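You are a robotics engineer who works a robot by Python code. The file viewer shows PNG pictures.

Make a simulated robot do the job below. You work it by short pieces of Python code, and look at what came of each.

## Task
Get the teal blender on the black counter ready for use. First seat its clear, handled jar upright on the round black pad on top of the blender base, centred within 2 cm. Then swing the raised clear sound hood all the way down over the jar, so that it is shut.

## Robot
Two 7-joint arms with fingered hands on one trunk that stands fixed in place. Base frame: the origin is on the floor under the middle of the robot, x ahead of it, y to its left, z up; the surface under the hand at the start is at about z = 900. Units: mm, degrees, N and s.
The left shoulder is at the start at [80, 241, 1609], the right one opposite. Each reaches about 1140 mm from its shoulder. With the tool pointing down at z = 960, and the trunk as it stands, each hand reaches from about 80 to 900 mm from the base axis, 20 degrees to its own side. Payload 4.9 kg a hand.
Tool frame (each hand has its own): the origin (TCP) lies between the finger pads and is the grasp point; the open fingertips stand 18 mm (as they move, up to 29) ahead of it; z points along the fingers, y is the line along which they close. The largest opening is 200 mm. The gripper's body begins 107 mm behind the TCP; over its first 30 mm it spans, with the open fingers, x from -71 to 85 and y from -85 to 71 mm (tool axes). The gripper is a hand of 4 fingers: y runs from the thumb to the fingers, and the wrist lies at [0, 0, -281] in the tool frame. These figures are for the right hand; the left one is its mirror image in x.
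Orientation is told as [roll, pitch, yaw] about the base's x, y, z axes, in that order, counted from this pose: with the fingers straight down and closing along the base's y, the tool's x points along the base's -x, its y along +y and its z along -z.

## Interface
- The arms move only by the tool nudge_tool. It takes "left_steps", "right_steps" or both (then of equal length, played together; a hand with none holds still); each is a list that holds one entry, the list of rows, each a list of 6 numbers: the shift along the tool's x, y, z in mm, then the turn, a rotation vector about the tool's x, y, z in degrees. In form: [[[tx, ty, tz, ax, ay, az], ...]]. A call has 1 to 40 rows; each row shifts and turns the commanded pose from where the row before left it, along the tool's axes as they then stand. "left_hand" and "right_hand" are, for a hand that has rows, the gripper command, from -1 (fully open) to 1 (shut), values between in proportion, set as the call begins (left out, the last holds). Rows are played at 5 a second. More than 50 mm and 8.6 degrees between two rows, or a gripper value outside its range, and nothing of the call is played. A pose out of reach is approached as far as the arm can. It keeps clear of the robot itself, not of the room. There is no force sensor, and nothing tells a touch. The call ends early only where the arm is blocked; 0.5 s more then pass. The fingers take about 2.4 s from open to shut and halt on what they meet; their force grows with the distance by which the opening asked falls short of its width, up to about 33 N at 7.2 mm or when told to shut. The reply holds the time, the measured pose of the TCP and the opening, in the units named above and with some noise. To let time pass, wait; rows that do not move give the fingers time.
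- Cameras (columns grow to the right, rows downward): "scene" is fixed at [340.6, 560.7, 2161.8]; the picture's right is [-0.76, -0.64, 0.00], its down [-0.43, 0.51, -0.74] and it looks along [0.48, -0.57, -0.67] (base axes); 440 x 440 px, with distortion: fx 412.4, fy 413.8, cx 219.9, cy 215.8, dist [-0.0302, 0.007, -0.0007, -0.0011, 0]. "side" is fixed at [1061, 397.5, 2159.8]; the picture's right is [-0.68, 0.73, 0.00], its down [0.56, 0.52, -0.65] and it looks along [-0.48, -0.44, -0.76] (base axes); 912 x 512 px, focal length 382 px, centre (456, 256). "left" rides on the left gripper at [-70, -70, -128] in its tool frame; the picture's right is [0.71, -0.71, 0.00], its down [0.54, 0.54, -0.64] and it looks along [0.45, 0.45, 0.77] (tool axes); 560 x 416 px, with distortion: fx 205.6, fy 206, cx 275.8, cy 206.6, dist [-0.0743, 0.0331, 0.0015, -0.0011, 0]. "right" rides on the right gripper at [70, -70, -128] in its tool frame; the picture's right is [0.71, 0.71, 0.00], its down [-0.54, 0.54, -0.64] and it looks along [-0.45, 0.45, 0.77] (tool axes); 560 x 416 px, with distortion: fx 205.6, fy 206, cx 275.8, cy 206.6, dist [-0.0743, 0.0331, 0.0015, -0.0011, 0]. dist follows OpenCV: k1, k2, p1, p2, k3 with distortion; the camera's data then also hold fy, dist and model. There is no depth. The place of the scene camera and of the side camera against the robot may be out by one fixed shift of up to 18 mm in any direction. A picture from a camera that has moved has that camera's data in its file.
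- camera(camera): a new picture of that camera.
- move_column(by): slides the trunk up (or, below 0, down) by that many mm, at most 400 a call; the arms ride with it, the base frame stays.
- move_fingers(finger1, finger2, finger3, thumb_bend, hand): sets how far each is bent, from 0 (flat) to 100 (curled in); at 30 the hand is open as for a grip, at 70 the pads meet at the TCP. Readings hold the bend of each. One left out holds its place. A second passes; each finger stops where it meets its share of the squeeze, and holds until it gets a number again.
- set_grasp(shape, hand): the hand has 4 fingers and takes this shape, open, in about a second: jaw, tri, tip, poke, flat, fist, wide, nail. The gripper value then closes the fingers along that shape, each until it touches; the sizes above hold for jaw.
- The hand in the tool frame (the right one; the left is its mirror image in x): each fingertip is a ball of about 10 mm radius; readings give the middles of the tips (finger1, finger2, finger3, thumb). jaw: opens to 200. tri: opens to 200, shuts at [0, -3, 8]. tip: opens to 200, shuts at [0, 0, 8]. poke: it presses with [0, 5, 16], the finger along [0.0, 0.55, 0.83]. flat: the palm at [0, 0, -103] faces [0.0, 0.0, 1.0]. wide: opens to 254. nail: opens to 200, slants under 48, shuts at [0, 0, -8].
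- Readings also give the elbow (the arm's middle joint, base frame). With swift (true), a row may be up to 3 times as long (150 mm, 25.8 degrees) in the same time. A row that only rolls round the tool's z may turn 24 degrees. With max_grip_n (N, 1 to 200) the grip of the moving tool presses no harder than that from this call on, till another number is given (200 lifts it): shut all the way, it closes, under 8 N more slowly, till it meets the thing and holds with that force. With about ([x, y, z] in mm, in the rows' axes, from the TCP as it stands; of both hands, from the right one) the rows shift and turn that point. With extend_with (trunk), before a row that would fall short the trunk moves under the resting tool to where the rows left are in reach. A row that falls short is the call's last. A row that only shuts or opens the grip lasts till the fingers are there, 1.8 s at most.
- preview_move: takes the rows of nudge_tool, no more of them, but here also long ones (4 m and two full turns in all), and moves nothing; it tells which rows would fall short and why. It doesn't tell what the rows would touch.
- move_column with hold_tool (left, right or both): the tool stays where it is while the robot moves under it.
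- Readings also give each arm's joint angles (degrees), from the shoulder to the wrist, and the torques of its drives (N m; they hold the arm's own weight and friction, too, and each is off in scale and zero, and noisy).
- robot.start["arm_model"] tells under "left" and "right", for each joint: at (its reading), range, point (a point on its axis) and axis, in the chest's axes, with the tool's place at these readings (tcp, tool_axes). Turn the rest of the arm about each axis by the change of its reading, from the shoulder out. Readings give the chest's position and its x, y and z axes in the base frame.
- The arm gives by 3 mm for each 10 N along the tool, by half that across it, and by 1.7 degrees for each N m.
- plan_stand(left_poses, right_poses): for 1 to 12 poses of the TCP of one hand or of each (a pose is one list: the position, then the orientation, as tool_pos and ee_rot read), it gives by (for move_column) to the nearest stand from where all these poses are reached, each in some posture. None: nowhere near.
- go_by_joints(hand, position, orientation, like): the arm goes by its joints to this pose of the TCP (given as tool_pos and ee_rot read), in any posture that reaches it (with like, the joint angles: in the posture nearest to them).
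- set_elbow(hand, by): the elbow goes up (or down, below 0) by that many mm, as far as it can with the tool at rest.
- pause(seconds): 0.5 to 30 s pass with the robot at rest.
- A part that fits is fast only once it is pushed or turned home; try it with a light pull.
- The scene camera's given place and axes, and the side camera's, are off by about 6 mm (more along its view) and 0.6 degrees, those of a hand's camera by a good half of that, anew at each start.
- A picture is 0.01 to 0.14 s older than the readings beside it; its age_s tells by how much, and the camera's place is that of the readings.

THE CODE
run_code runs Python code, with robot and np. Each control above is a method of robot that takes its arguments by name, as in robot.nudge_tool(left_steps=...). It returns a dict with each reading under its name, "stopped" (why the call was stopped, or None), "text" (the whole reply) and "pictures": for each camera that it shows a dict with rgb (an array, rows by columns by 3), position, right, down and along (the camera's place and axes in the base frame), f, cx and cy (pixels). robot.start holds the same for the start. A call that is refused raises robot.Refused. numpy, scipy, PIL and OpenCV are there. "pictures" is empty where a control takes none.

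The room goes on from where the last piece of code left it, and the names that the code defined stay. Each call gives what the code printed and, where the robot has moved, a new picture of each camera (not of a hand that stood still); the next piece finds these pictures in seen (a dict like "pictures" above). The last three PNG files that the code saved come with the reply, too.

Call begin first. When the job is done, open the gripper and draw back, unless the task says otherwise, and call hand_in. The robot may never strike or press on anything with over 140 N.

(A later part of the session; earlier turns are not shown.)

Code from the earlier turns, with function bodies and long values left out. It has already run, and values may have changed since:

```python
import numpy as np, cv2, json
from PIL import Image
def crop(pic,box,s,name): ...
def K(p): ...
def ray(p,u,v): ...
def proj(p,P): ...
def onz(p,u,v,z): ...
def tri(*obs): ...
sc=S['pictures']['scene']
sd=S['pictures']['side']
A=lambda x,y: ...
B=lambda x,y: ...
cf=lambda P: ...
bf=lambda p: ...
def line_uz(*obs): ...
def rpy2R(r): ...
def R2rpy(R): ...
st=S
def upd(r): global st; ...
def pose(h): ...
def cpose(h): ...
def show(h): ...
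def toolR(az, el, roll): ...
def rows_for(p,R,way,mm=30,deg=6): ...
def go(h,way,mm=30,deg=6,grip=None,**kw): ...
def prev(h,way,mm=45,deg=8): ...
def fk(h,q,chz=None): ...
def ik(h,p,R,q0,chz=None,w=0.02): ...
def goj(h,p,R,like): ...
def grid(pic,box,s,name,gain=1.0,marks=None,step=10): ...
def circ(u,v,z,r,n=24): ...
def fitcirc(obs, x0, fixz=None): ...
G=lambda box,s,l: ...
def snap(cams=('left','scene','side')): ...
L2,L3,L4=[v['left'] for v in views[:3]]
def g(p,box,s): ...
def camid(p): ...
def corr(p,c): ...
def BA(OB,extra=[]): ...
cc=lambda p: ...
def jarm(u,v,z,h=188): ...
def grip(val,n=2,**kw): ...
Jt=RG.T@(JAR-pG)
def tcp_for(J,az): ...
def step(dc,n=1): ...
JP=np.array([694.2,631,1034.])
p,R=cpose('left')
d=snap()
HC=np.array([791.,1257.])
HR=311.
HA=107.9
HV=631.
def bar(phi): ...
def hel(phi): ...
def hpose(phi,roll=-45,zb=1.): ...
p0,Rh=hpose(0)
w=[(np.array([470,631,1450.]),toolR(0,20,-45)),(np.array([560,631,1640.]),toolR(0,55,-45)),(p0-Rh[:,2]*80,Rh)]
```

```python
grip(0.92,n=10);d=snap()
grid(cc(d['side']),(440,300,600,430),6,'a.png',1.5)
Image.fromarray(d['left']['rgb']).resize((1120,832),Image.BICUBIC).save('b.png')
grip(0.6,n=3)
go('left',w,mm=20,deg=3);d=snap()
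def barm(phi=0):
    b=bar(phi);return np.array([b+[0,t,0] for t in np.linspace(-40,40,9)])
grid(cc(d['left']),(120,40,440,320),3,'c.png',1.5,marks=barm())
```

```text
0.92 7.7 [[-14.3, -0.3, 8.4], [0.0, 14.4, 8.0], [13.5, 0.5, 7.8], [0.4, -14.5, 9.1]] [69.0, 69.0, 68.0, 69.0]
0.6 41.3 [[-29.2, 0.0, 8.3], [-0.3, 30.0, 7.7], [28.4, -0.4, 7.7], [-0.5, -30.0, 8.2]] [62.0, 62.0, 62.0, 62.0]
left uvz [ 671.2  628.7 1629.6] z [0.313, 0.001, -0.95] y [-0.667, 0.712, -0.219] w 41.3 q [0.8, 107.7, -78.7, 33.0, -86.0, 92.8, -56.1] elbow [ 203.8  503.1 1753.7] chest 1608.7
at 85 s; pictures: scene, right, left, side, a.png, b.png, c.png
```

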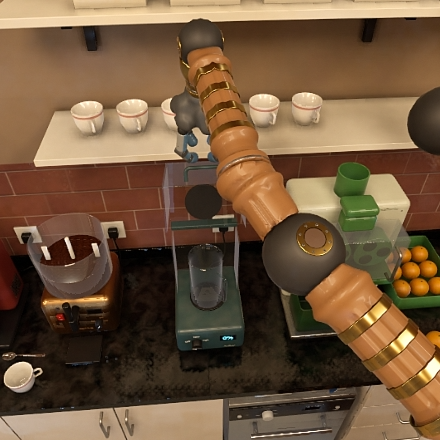

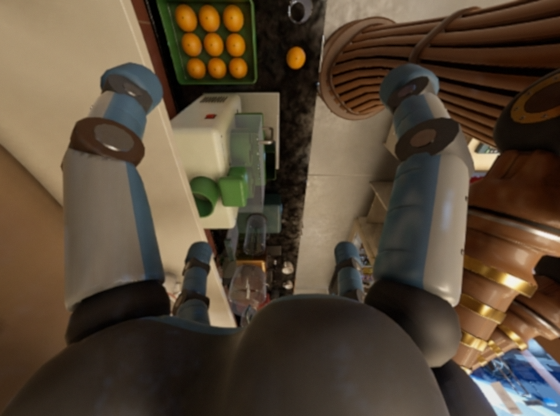

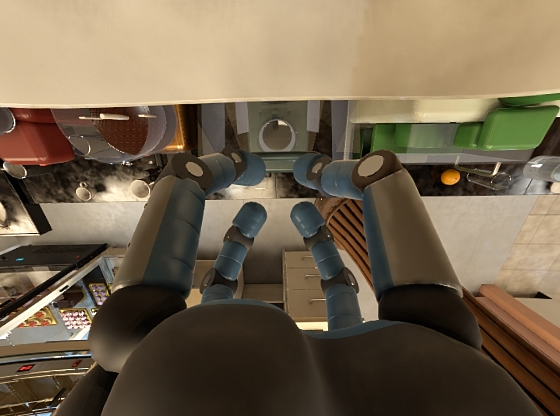

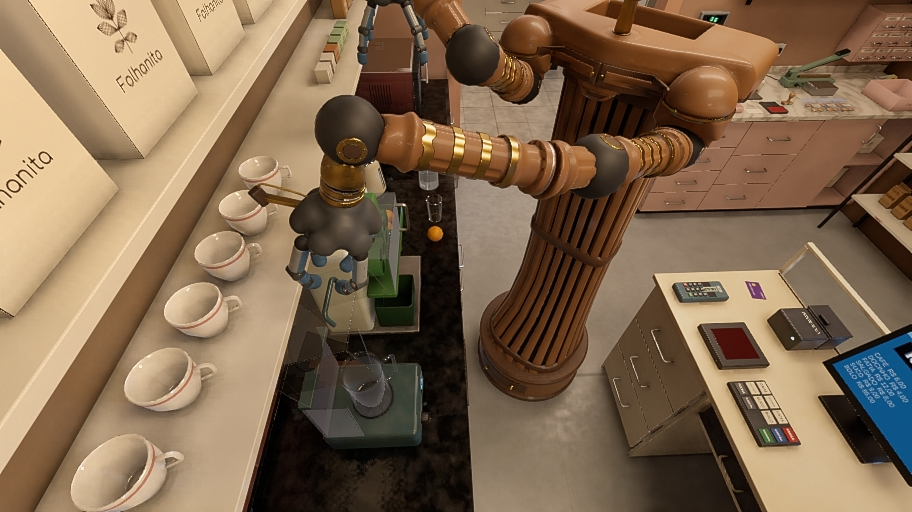

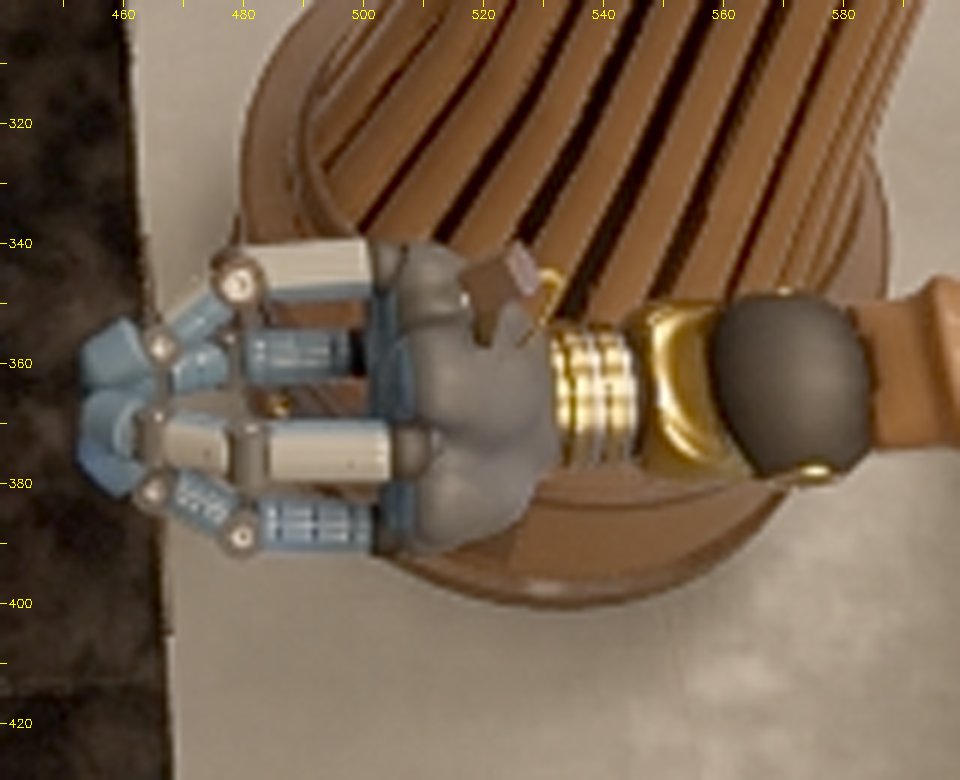

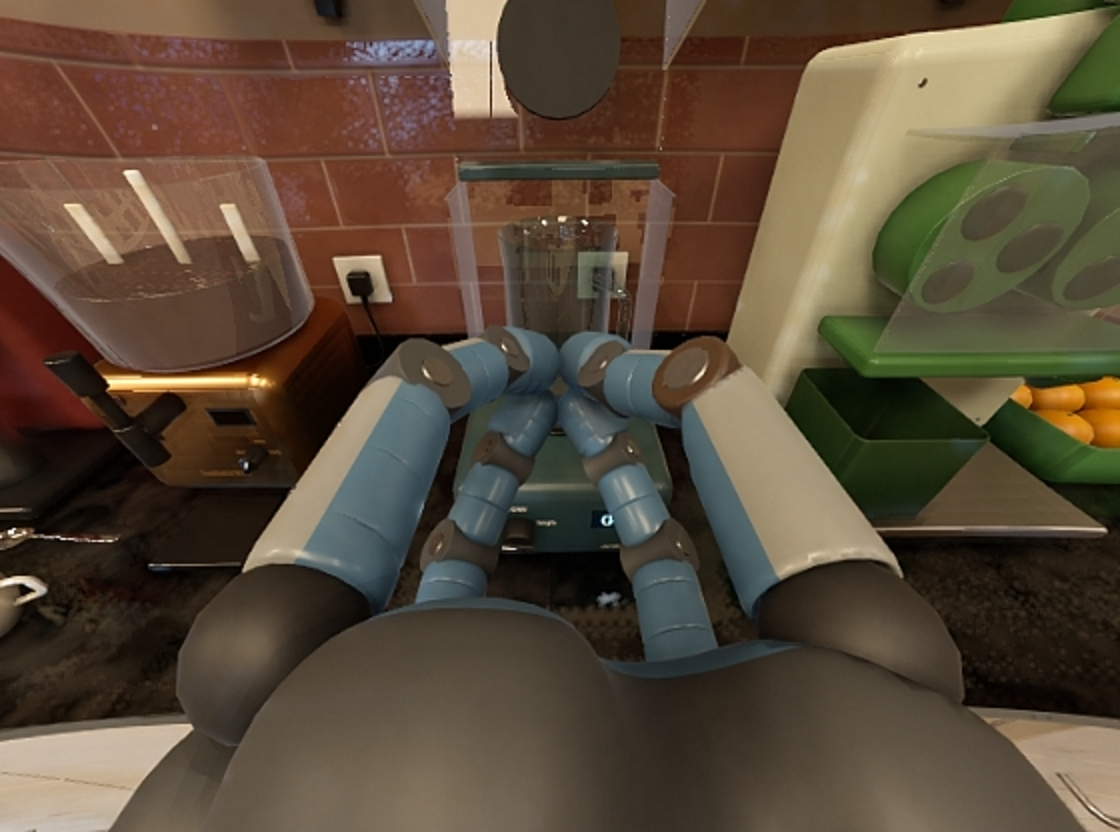

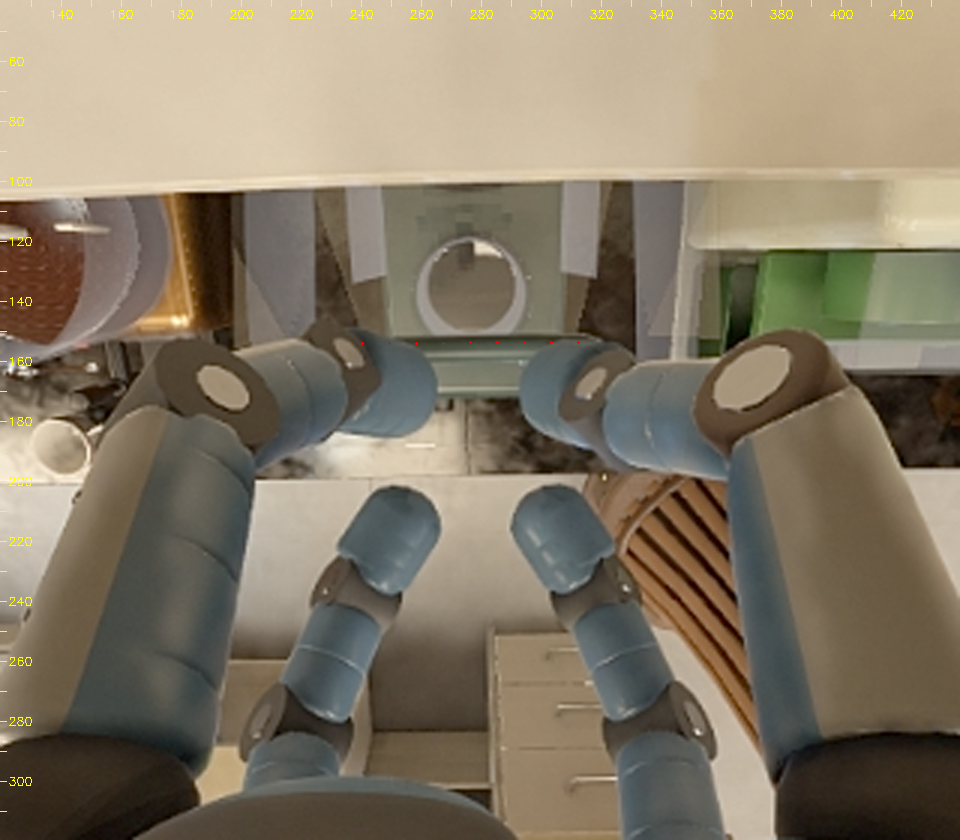

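```python
H1=d['left']
go('left',[(p0-Rh[:,2]*35,Rh)],mm=6,deg=3);d=snap();H2=d['left']
grid(cc(H1),(230,120,330,200),9,'a.png',1.5,marks=barm(),step=5)
grid(cc(H2),(210,130,350,230),7,'b.png',1.5,marks=barm(),step=5)
grid(cc(d['side']),(280,230,400,350),8,'c.png',1.5,marks=barm())
```

```text
left uvz [ 682.   629.7 1588.5] z [0.312, -0.0, -0.95] y [-0.673, 0.705, -0.221] w 41.3 q [0.7, 105.0, -79.6, 34.0, -86.8, 90.1, -55.3] elbow [ 207.6  510.1 1732.5] chest 1609.5
at 88 s; pictures: scene, left, side, a.png, b.png, c.png
```

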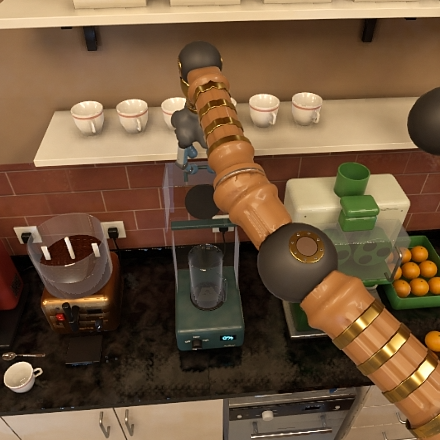

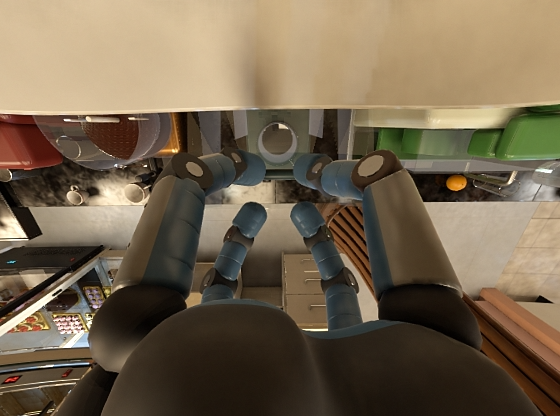

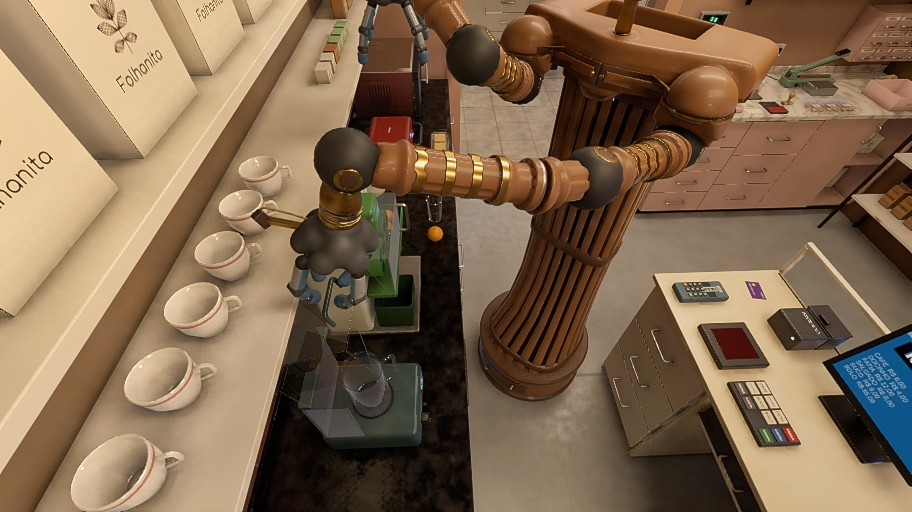

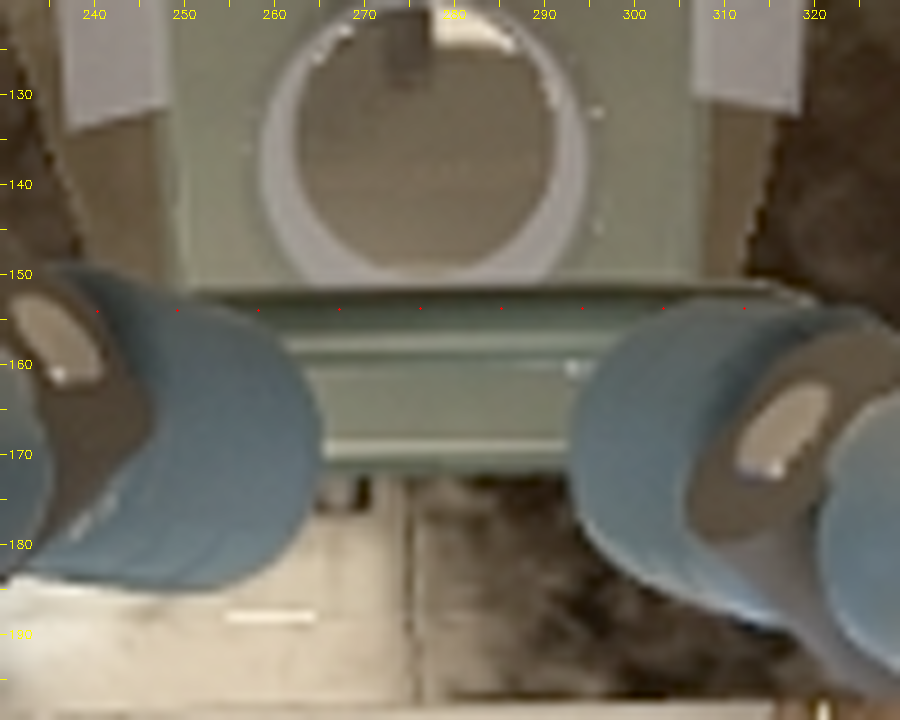

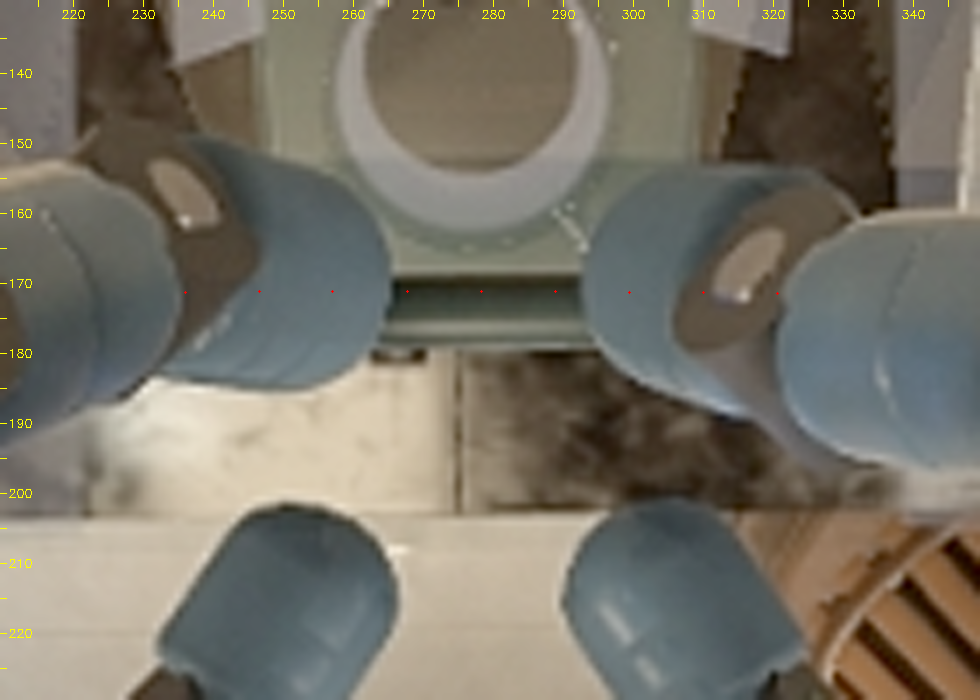

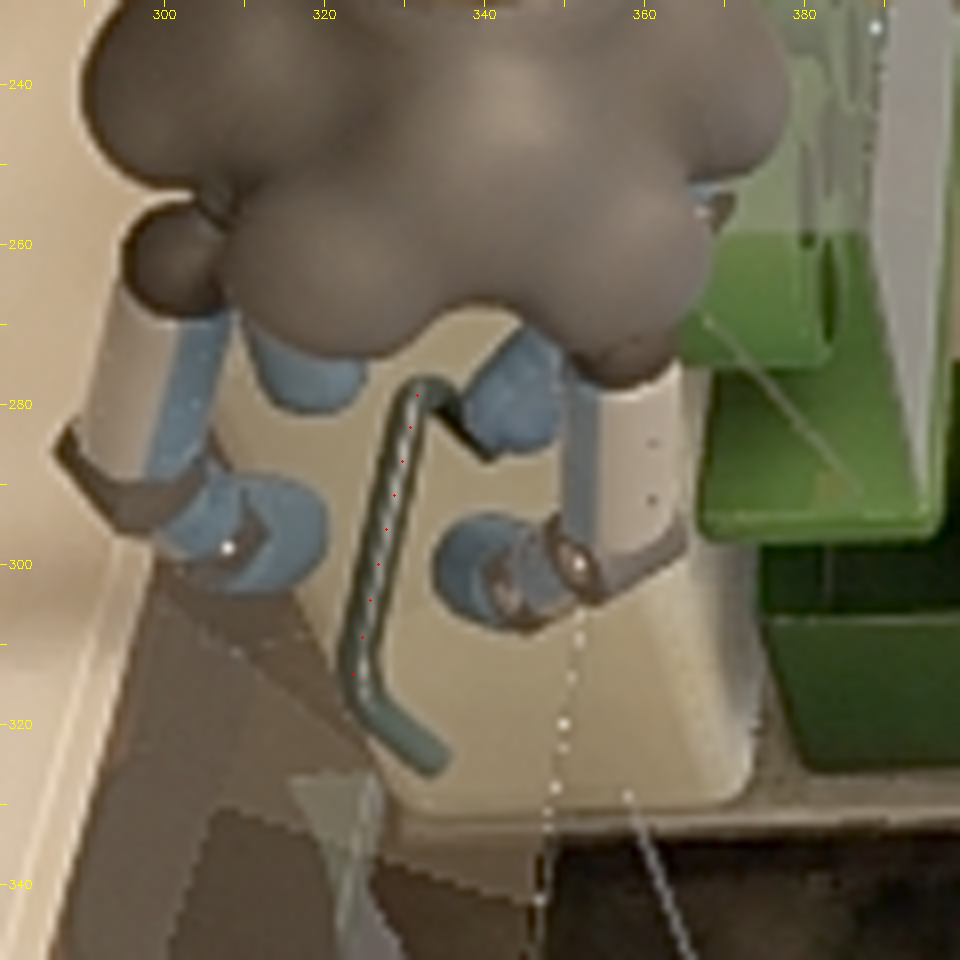

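```python
B0=np.array([694.,631,1553.])
print(st['left_joint torques'])
go('left',[(B0-Rh[:,2]*1,Rh)],mm=4,deg=3);print(st['left_joint torques'],st['left_fingertips']);d=snap();H3=d['left']
grid(cc(H3),(190,120,370,260),6,'b.png',1.5,marks=barm()+[-1.5,0,0],step=5)
grid(cc(d['side']),(280,250,400,370),8,'c.png',1.5,marks=barm()+[-1.5,0,0])
```

```text
[1.65, 49.5, 7.55, 0.9, -0.06, -1.03, -0.15]
left uvz [ 693.7  631.3 1554.3] z [0.307, 0.002, -0.952] y [-0.674, 0.706, -0.216] w 41.3 q [-0.1, 102.7, -80.5, 33.2, -87.5, 88.0, -55.8] elbow [ 217.6  507.7 1712.5] chest 1609.5
[1.59, 50.21, 7.15, 0.84, -0.13, -1.27, -0.1] [[-29.2, 0.0, 8.3], [-0.3, 30.0, 7.7], [28.4, -0.4, 7.7], [-0.5, -30.0, 8.2]]
at 90 s; pictures: scene, left, side, b.png, c.png
```

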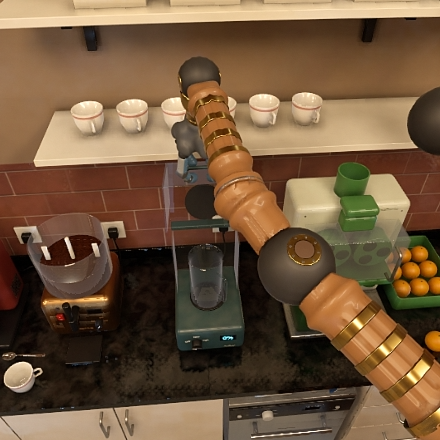

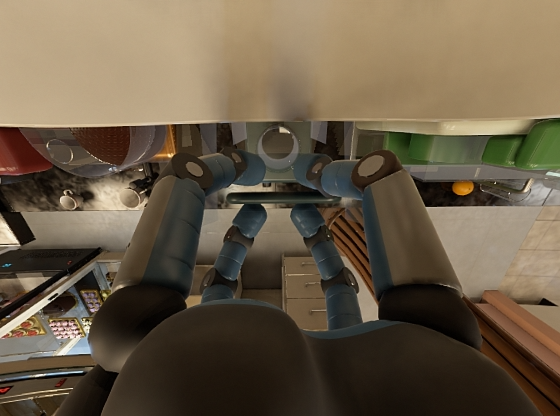

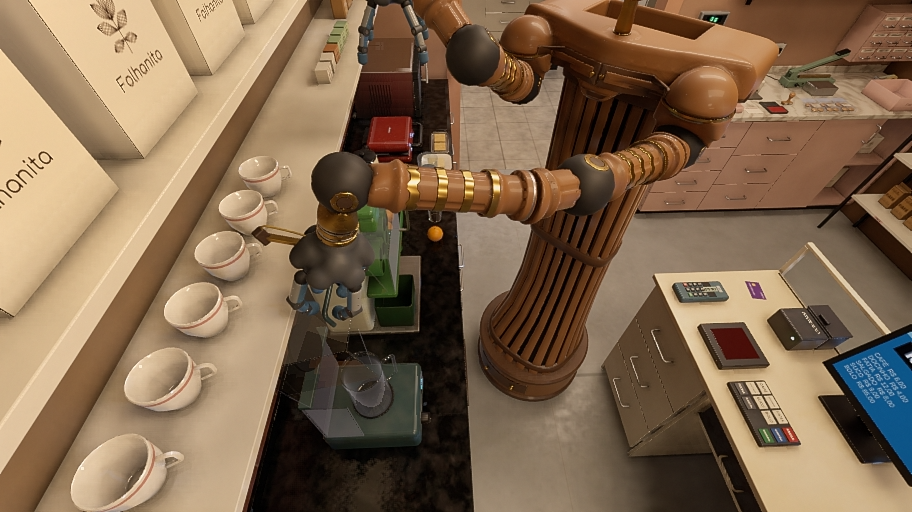

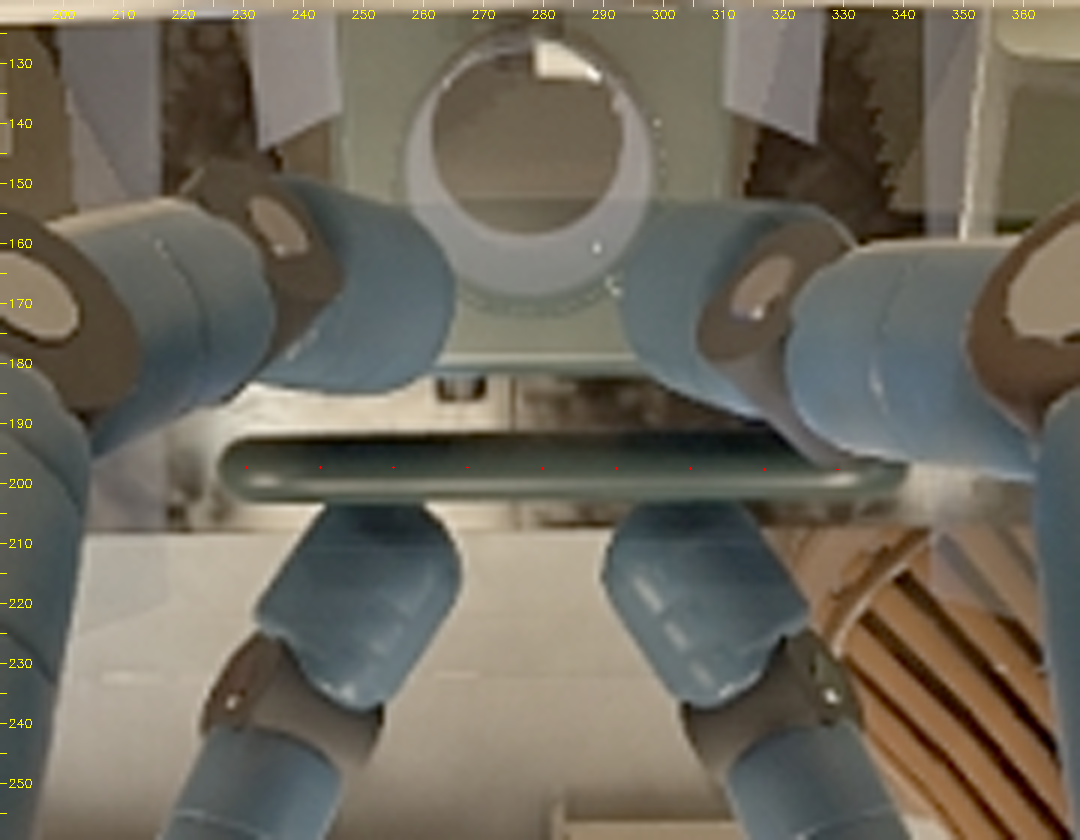

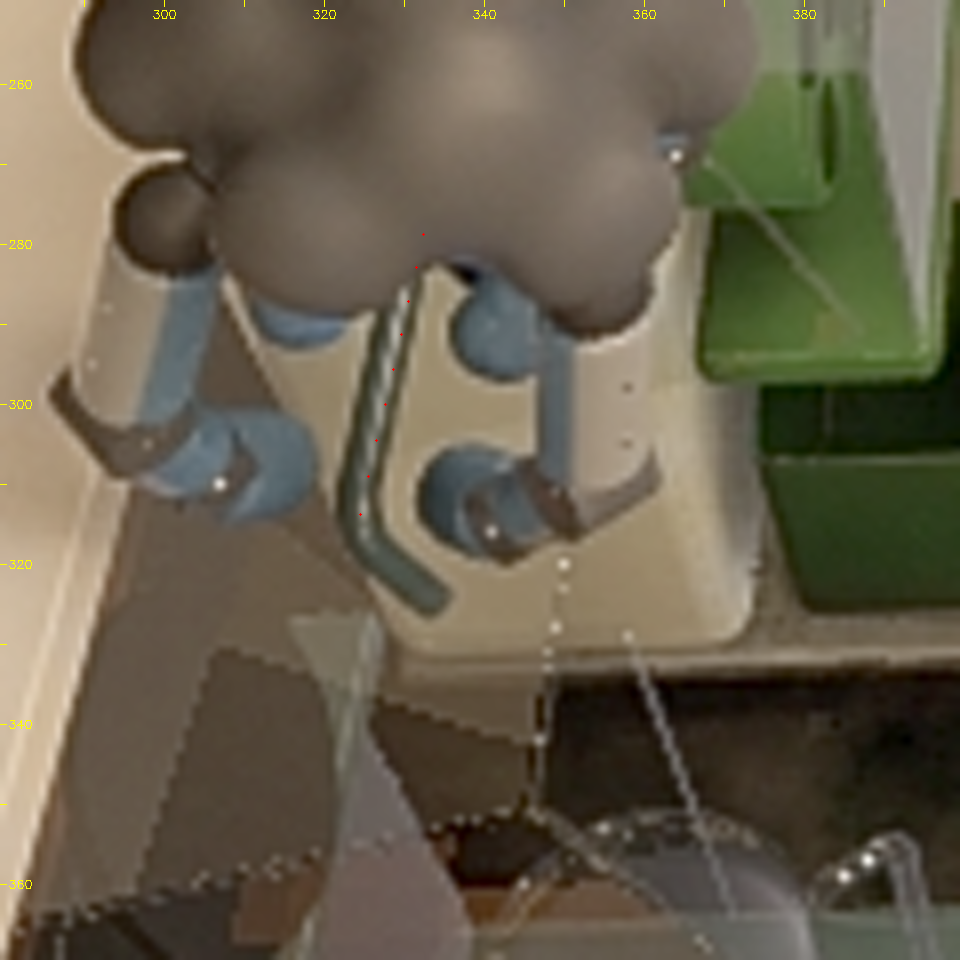

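```python
grip(0.74,max_grip_n=15)
step(Rh[:,2]*3)
grip(1.0,n=5,max_grip_n=15);show('left');print(st['left_joint torques'])
d=snap();grid(cc(d['left']),(190,120,370,260),6,'a.png',1.5,marks=barm()+[-1.5,0,0],step=5)
pS,RS=cpose('left')
HR=float(np.hypot(*(B0[[0,2]]-HC)));HA=float(np.degrees(np.arctan2(B0[2]-HC[1],B0[0]-HC[0])));HV=630.;print(HR,HA)
ZB=-2.
def swing(a,b,dphi=1.5):
    n=int(np.ceil(abs(b-a)/dphi));return go('left',[hpose(ph,zb=ZB) for ph in np.linspace(a,b,n+1)[1:]],mm=20,deg=5)
swing(0,12);print(st['left_joint torques'],st['left_fingertips'])
d=snap()
def hoodm(phi):
    pts_=[np.array(x) for x in [(651.6,1530.5),(855,1458),(816,1339),(612.5,1411.5)]]
    a=np.radians(phi);Rm=np.array([[np.cos(a),-np.sin(a)],[np.sin(a),np.cos(a)]])
    q=[HC+Rm@(x-HC) for x in pts_];out=[]
    for v in (529,735):
        for i in range(4):
            for t in np.linspace(0,1,8,endpoint=False):
                x=q[i]*(1-t)+q[(i+1)%4]*t;out.append([x[0],v,x[1]])
    return np.r_[np.array(out),barm(phi)]
grid(cc(d['left']),(190,120,370,260),6,'b.png',1.5,marks=barm(12),step=5)
grid(cc(d['side']),(270,250,470,450),5,'c.png',1.5,marks=hoodm(12))
```

```text
0.74 28.6 [[-17.6, -1.0, 4.4], [0.2, 15.3, 4.6], [16.0, -0.6, 4.6], [0.2, -18.6, 5.2]] [68.0, 69.0, 69.0, 65.0]
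1.0 28.5 [[-17.5, -1.1, 5.4], [-0.3, 15.6, 3.1], [15.2, -0.4, 4.0], [-0.2, -17.4, 5.3]] [69.0, 70.0, 70.0, 65.0]
left uvz [ 694.9  632.3 1550.9] z [0.308, 0.001, -0.951] y [-0.674, 0.706, -0.218] w 28.5 q [-0.2, 102.6, -80.6, 33.2, -87.6, 87.8, -55.8] elbow [ 218.1  508.2 1711.6] chest 1609.2
[0.86, 49.09, 6.98, 1.17, 0.18, -1.0, -0.09]
311.4883625434504 108.14410980057147
left uvz [ 634.   630.1 1522.9] z [0.482, 0.003, -0.876] y [-0.624, 0.702, -0.342] w 28.9 q [22.2, 97.0, -77.6, 72.5, -90.2, 74.9, -38.9] elbow [  88.6  620.9 1674.6] chest 1608.3
[0.63, 45.67, 13.62, 1.09, 0.32, -1.09, -0.13] [[-15.4, -1.0, 3.6], [0.3, 14.3, 3.3], [13.8, 0.0, 2.8], [0.4, -16.8, 4.3]]
at 97 s; pictures: scene, left, side, a.png, b.png, c.png
```

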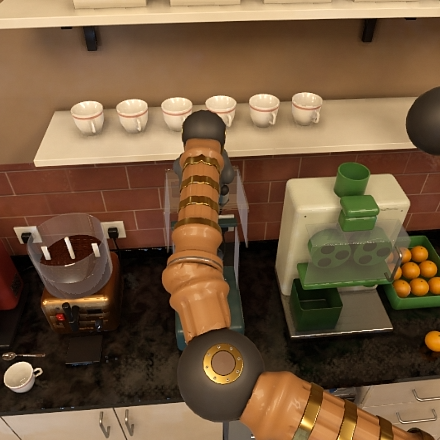

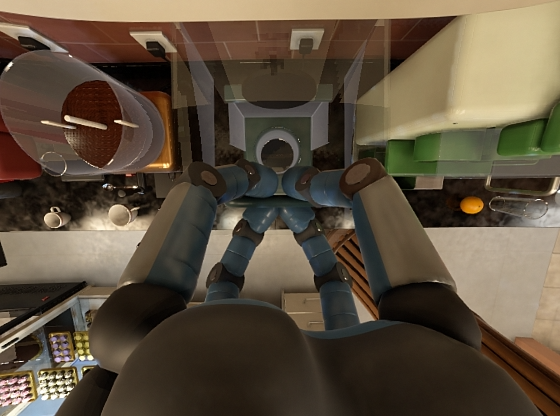

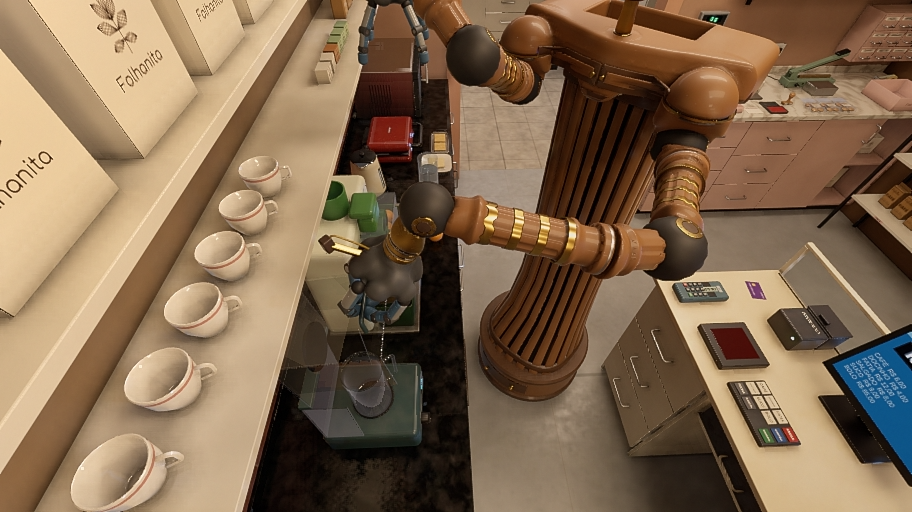

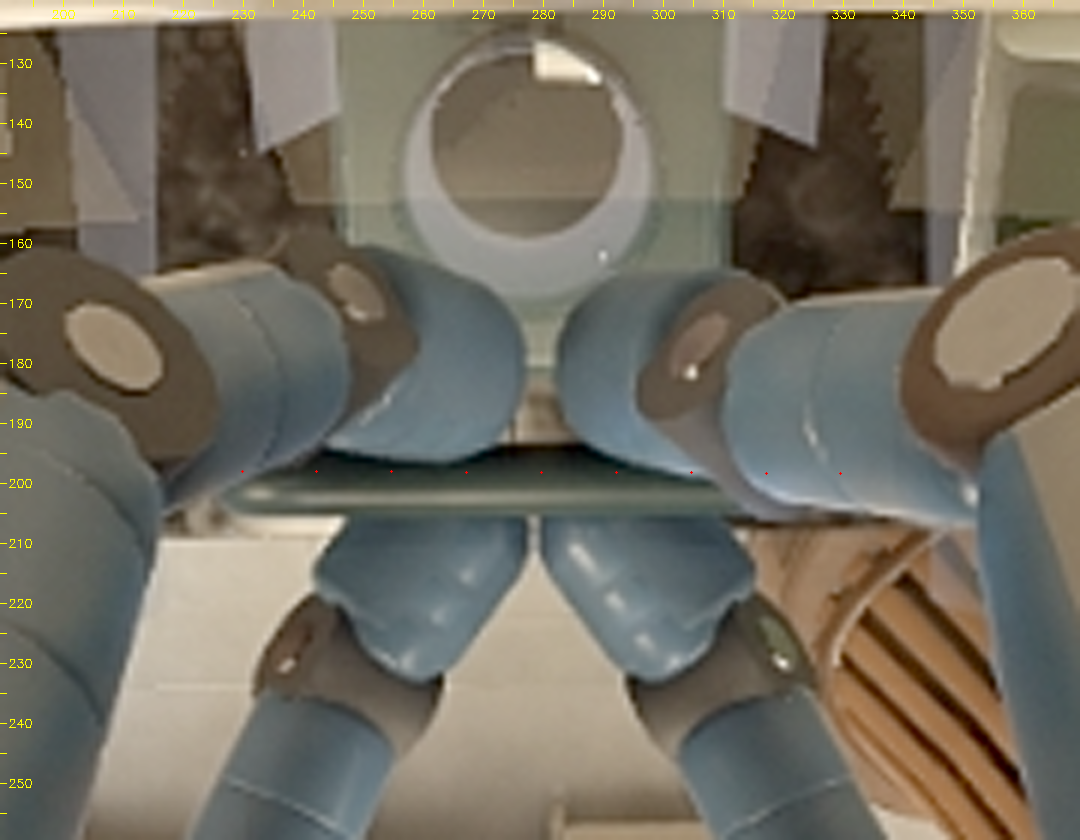

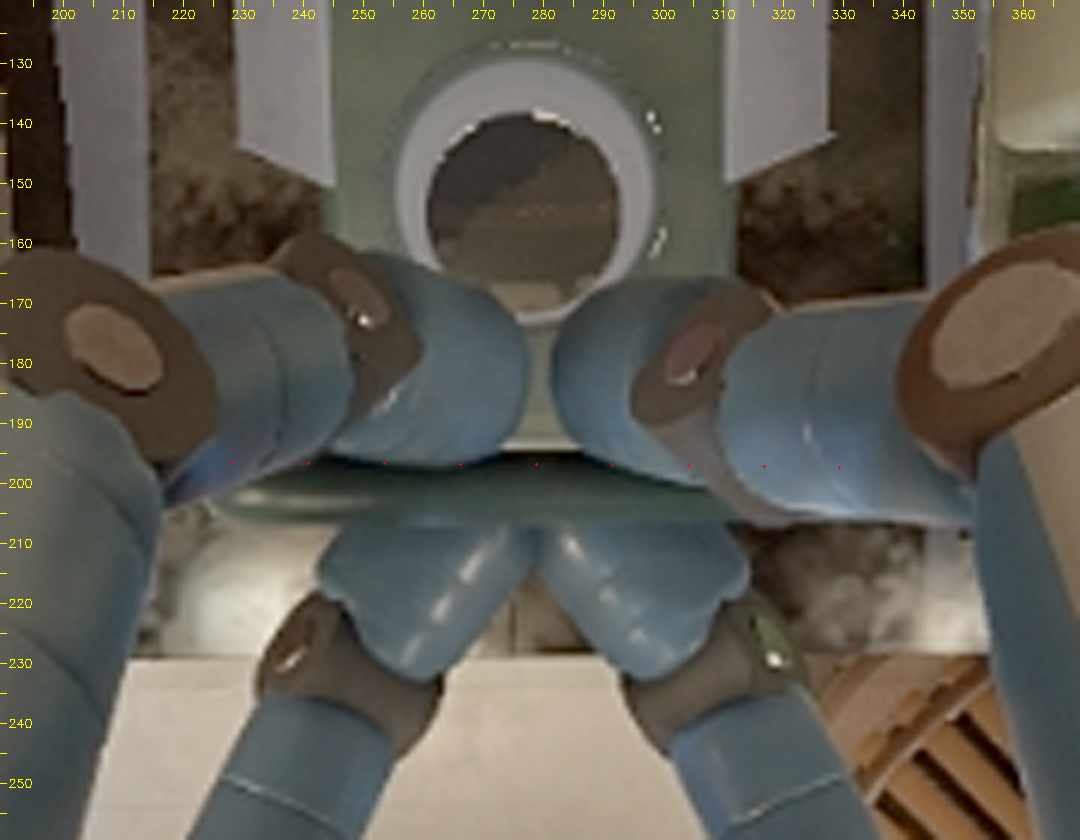

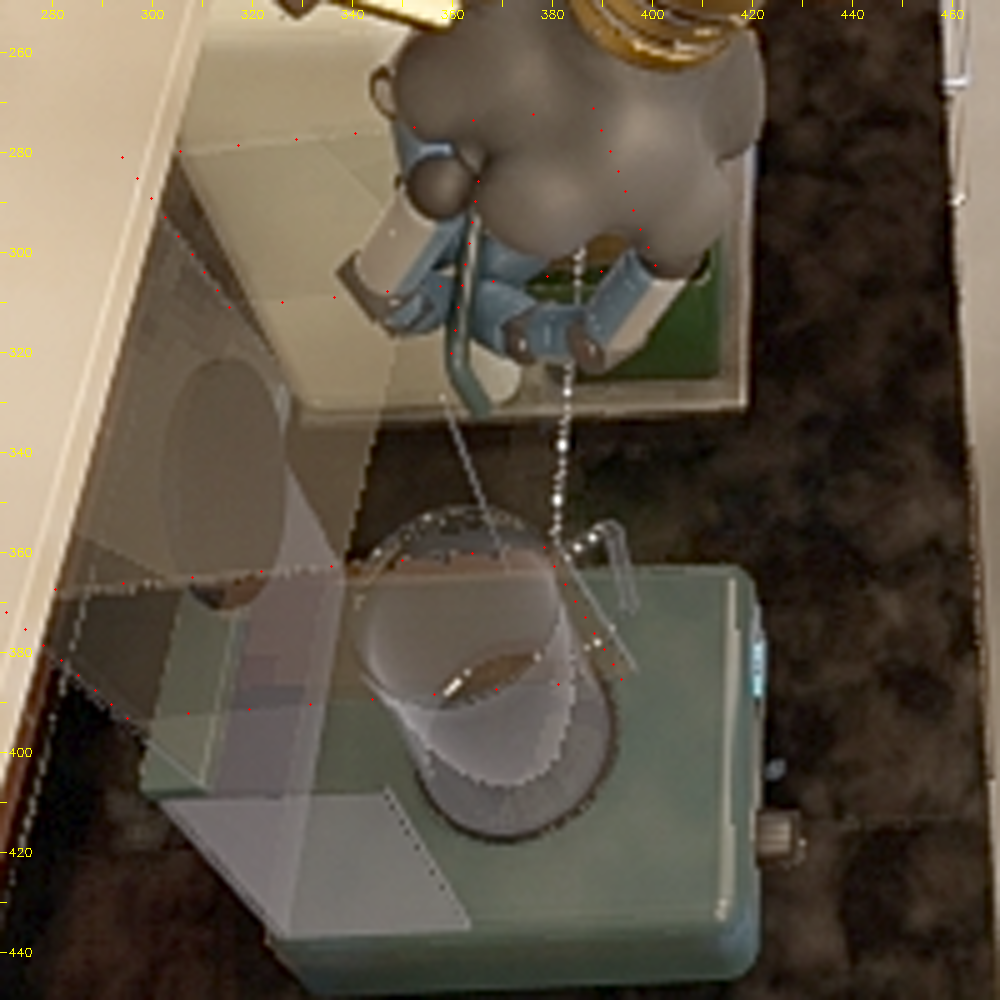

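```python
def chk(phi):
    print(st['left_joint torques'],st['left_fingertips'])
    d=snap()
    grid(cc(d['left']),(190,120,370,260),5,'b.png',1.5,marks=barm(phi),step=5)
    grid(cc(d['side']),(290,270,510,470),5,'c.png',1.5,marks=hoodm(phi));return d
swing(12,35);d=chk(35)
```

```text
left uvz [ 544.3  629.  1442.9] z [0.77, -0.003, -0.638] y [-0.447, 0.711, -0.543] w 28.9 q [45.2, 81.0, -79.3, 104.5, -107.9, 53.1, -30.7] elbow [ -82.9  667.5 1541.3] chest 1602.8
[3.3, 36.39, 14.14, 2.32, -0.22, -1.98, -0.11] [[-15.4, -0.7, 4.4], [0.3, 14.3, 3.3], [13.8, 0.0, 2.8], [0.4, -16.8, 4.3]]
at 101 s; pictures: scene, left, side, b.png, c.png
```

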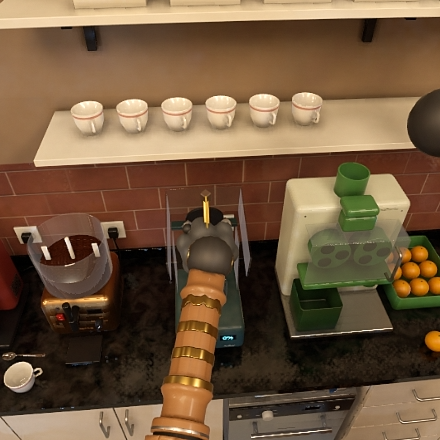

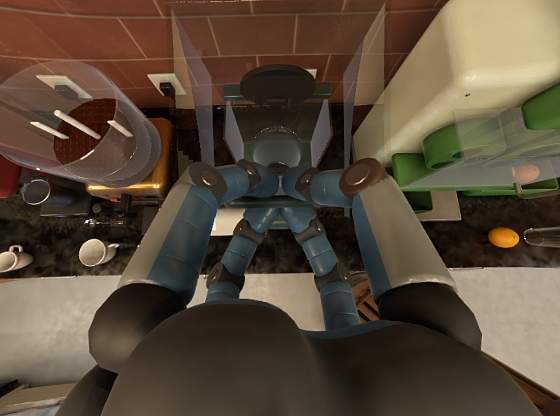

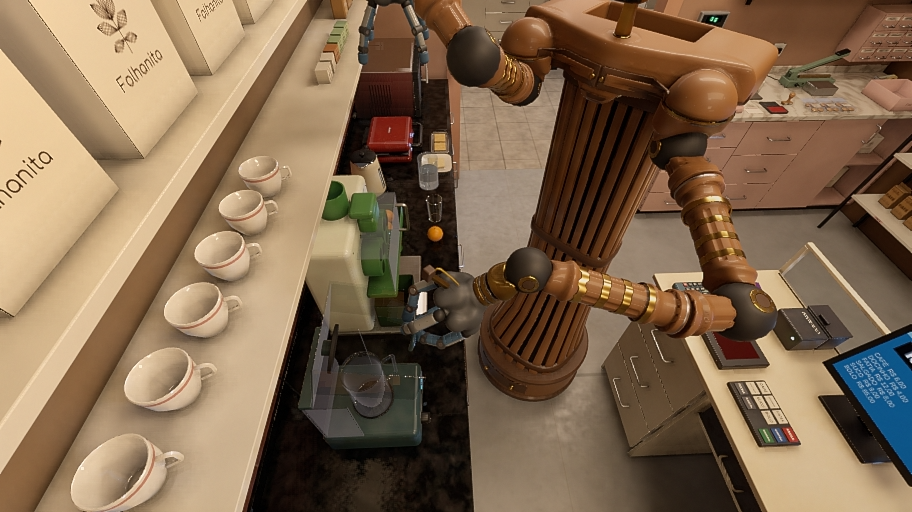

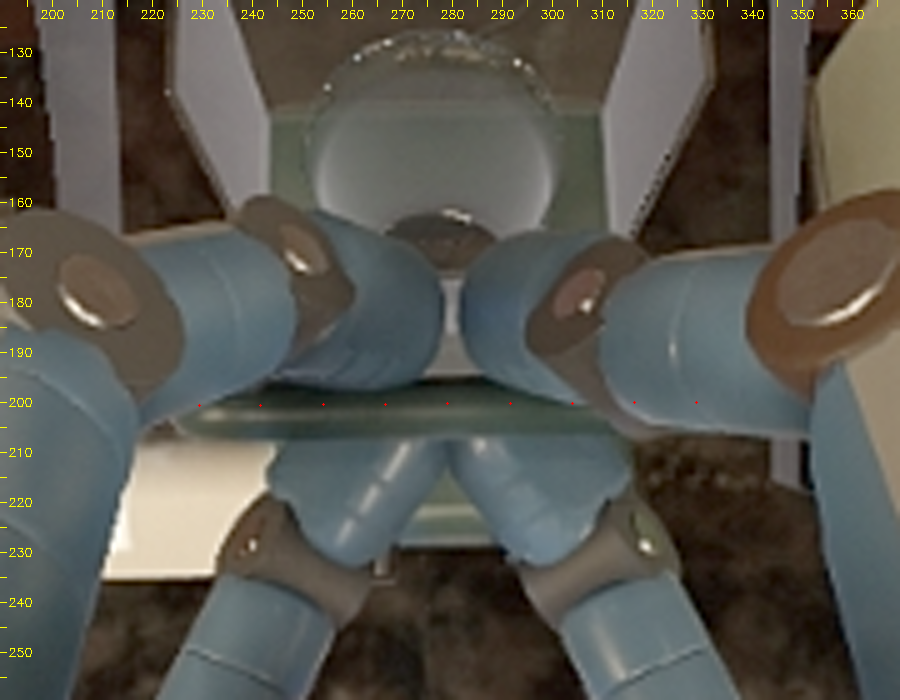

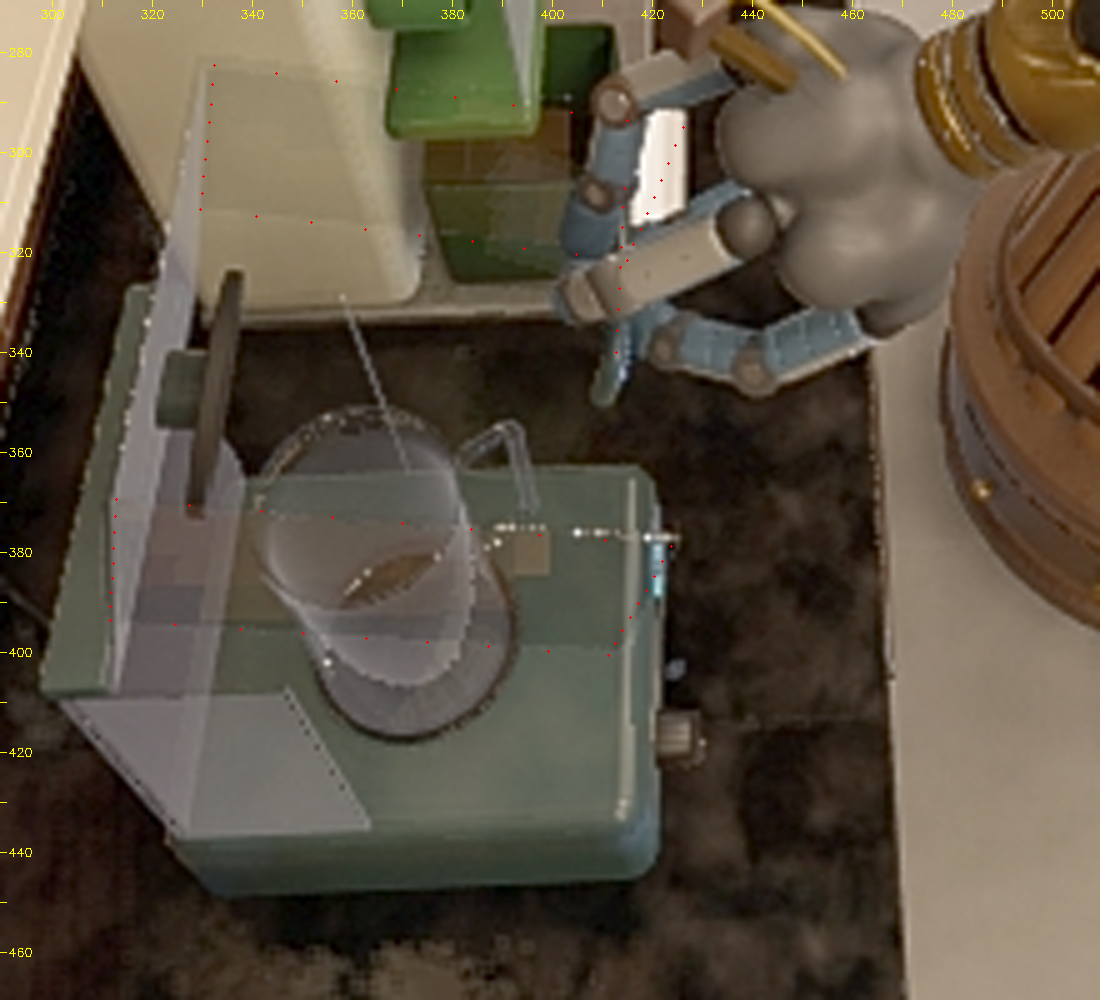

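```python
swing(35,62,1.25);d=chk(62)
```

```text
left uvz [ 486.9  629.9 1310.9] z [0.945, -0.005, -0.328] y [-0.229, 0.707, -0.669] w 28.3 q [62.6, 57.8, -92.7, 110.8, -122.7, 27.8, -43.5] elbow [-193.7  597.  1364.8] chest 1603.5
[3.72, 27.64, 11.73, 6.14, -0.21, -2.75, -0.08] [[-14.8, -1.0, 3.0], [0.2, 13.2, 2.9], [14.2, -1.0, 3.3], [0.4, -16.1, 4.4]]
at 106 s; pictures: scene, left, side, b.png, c.png
```

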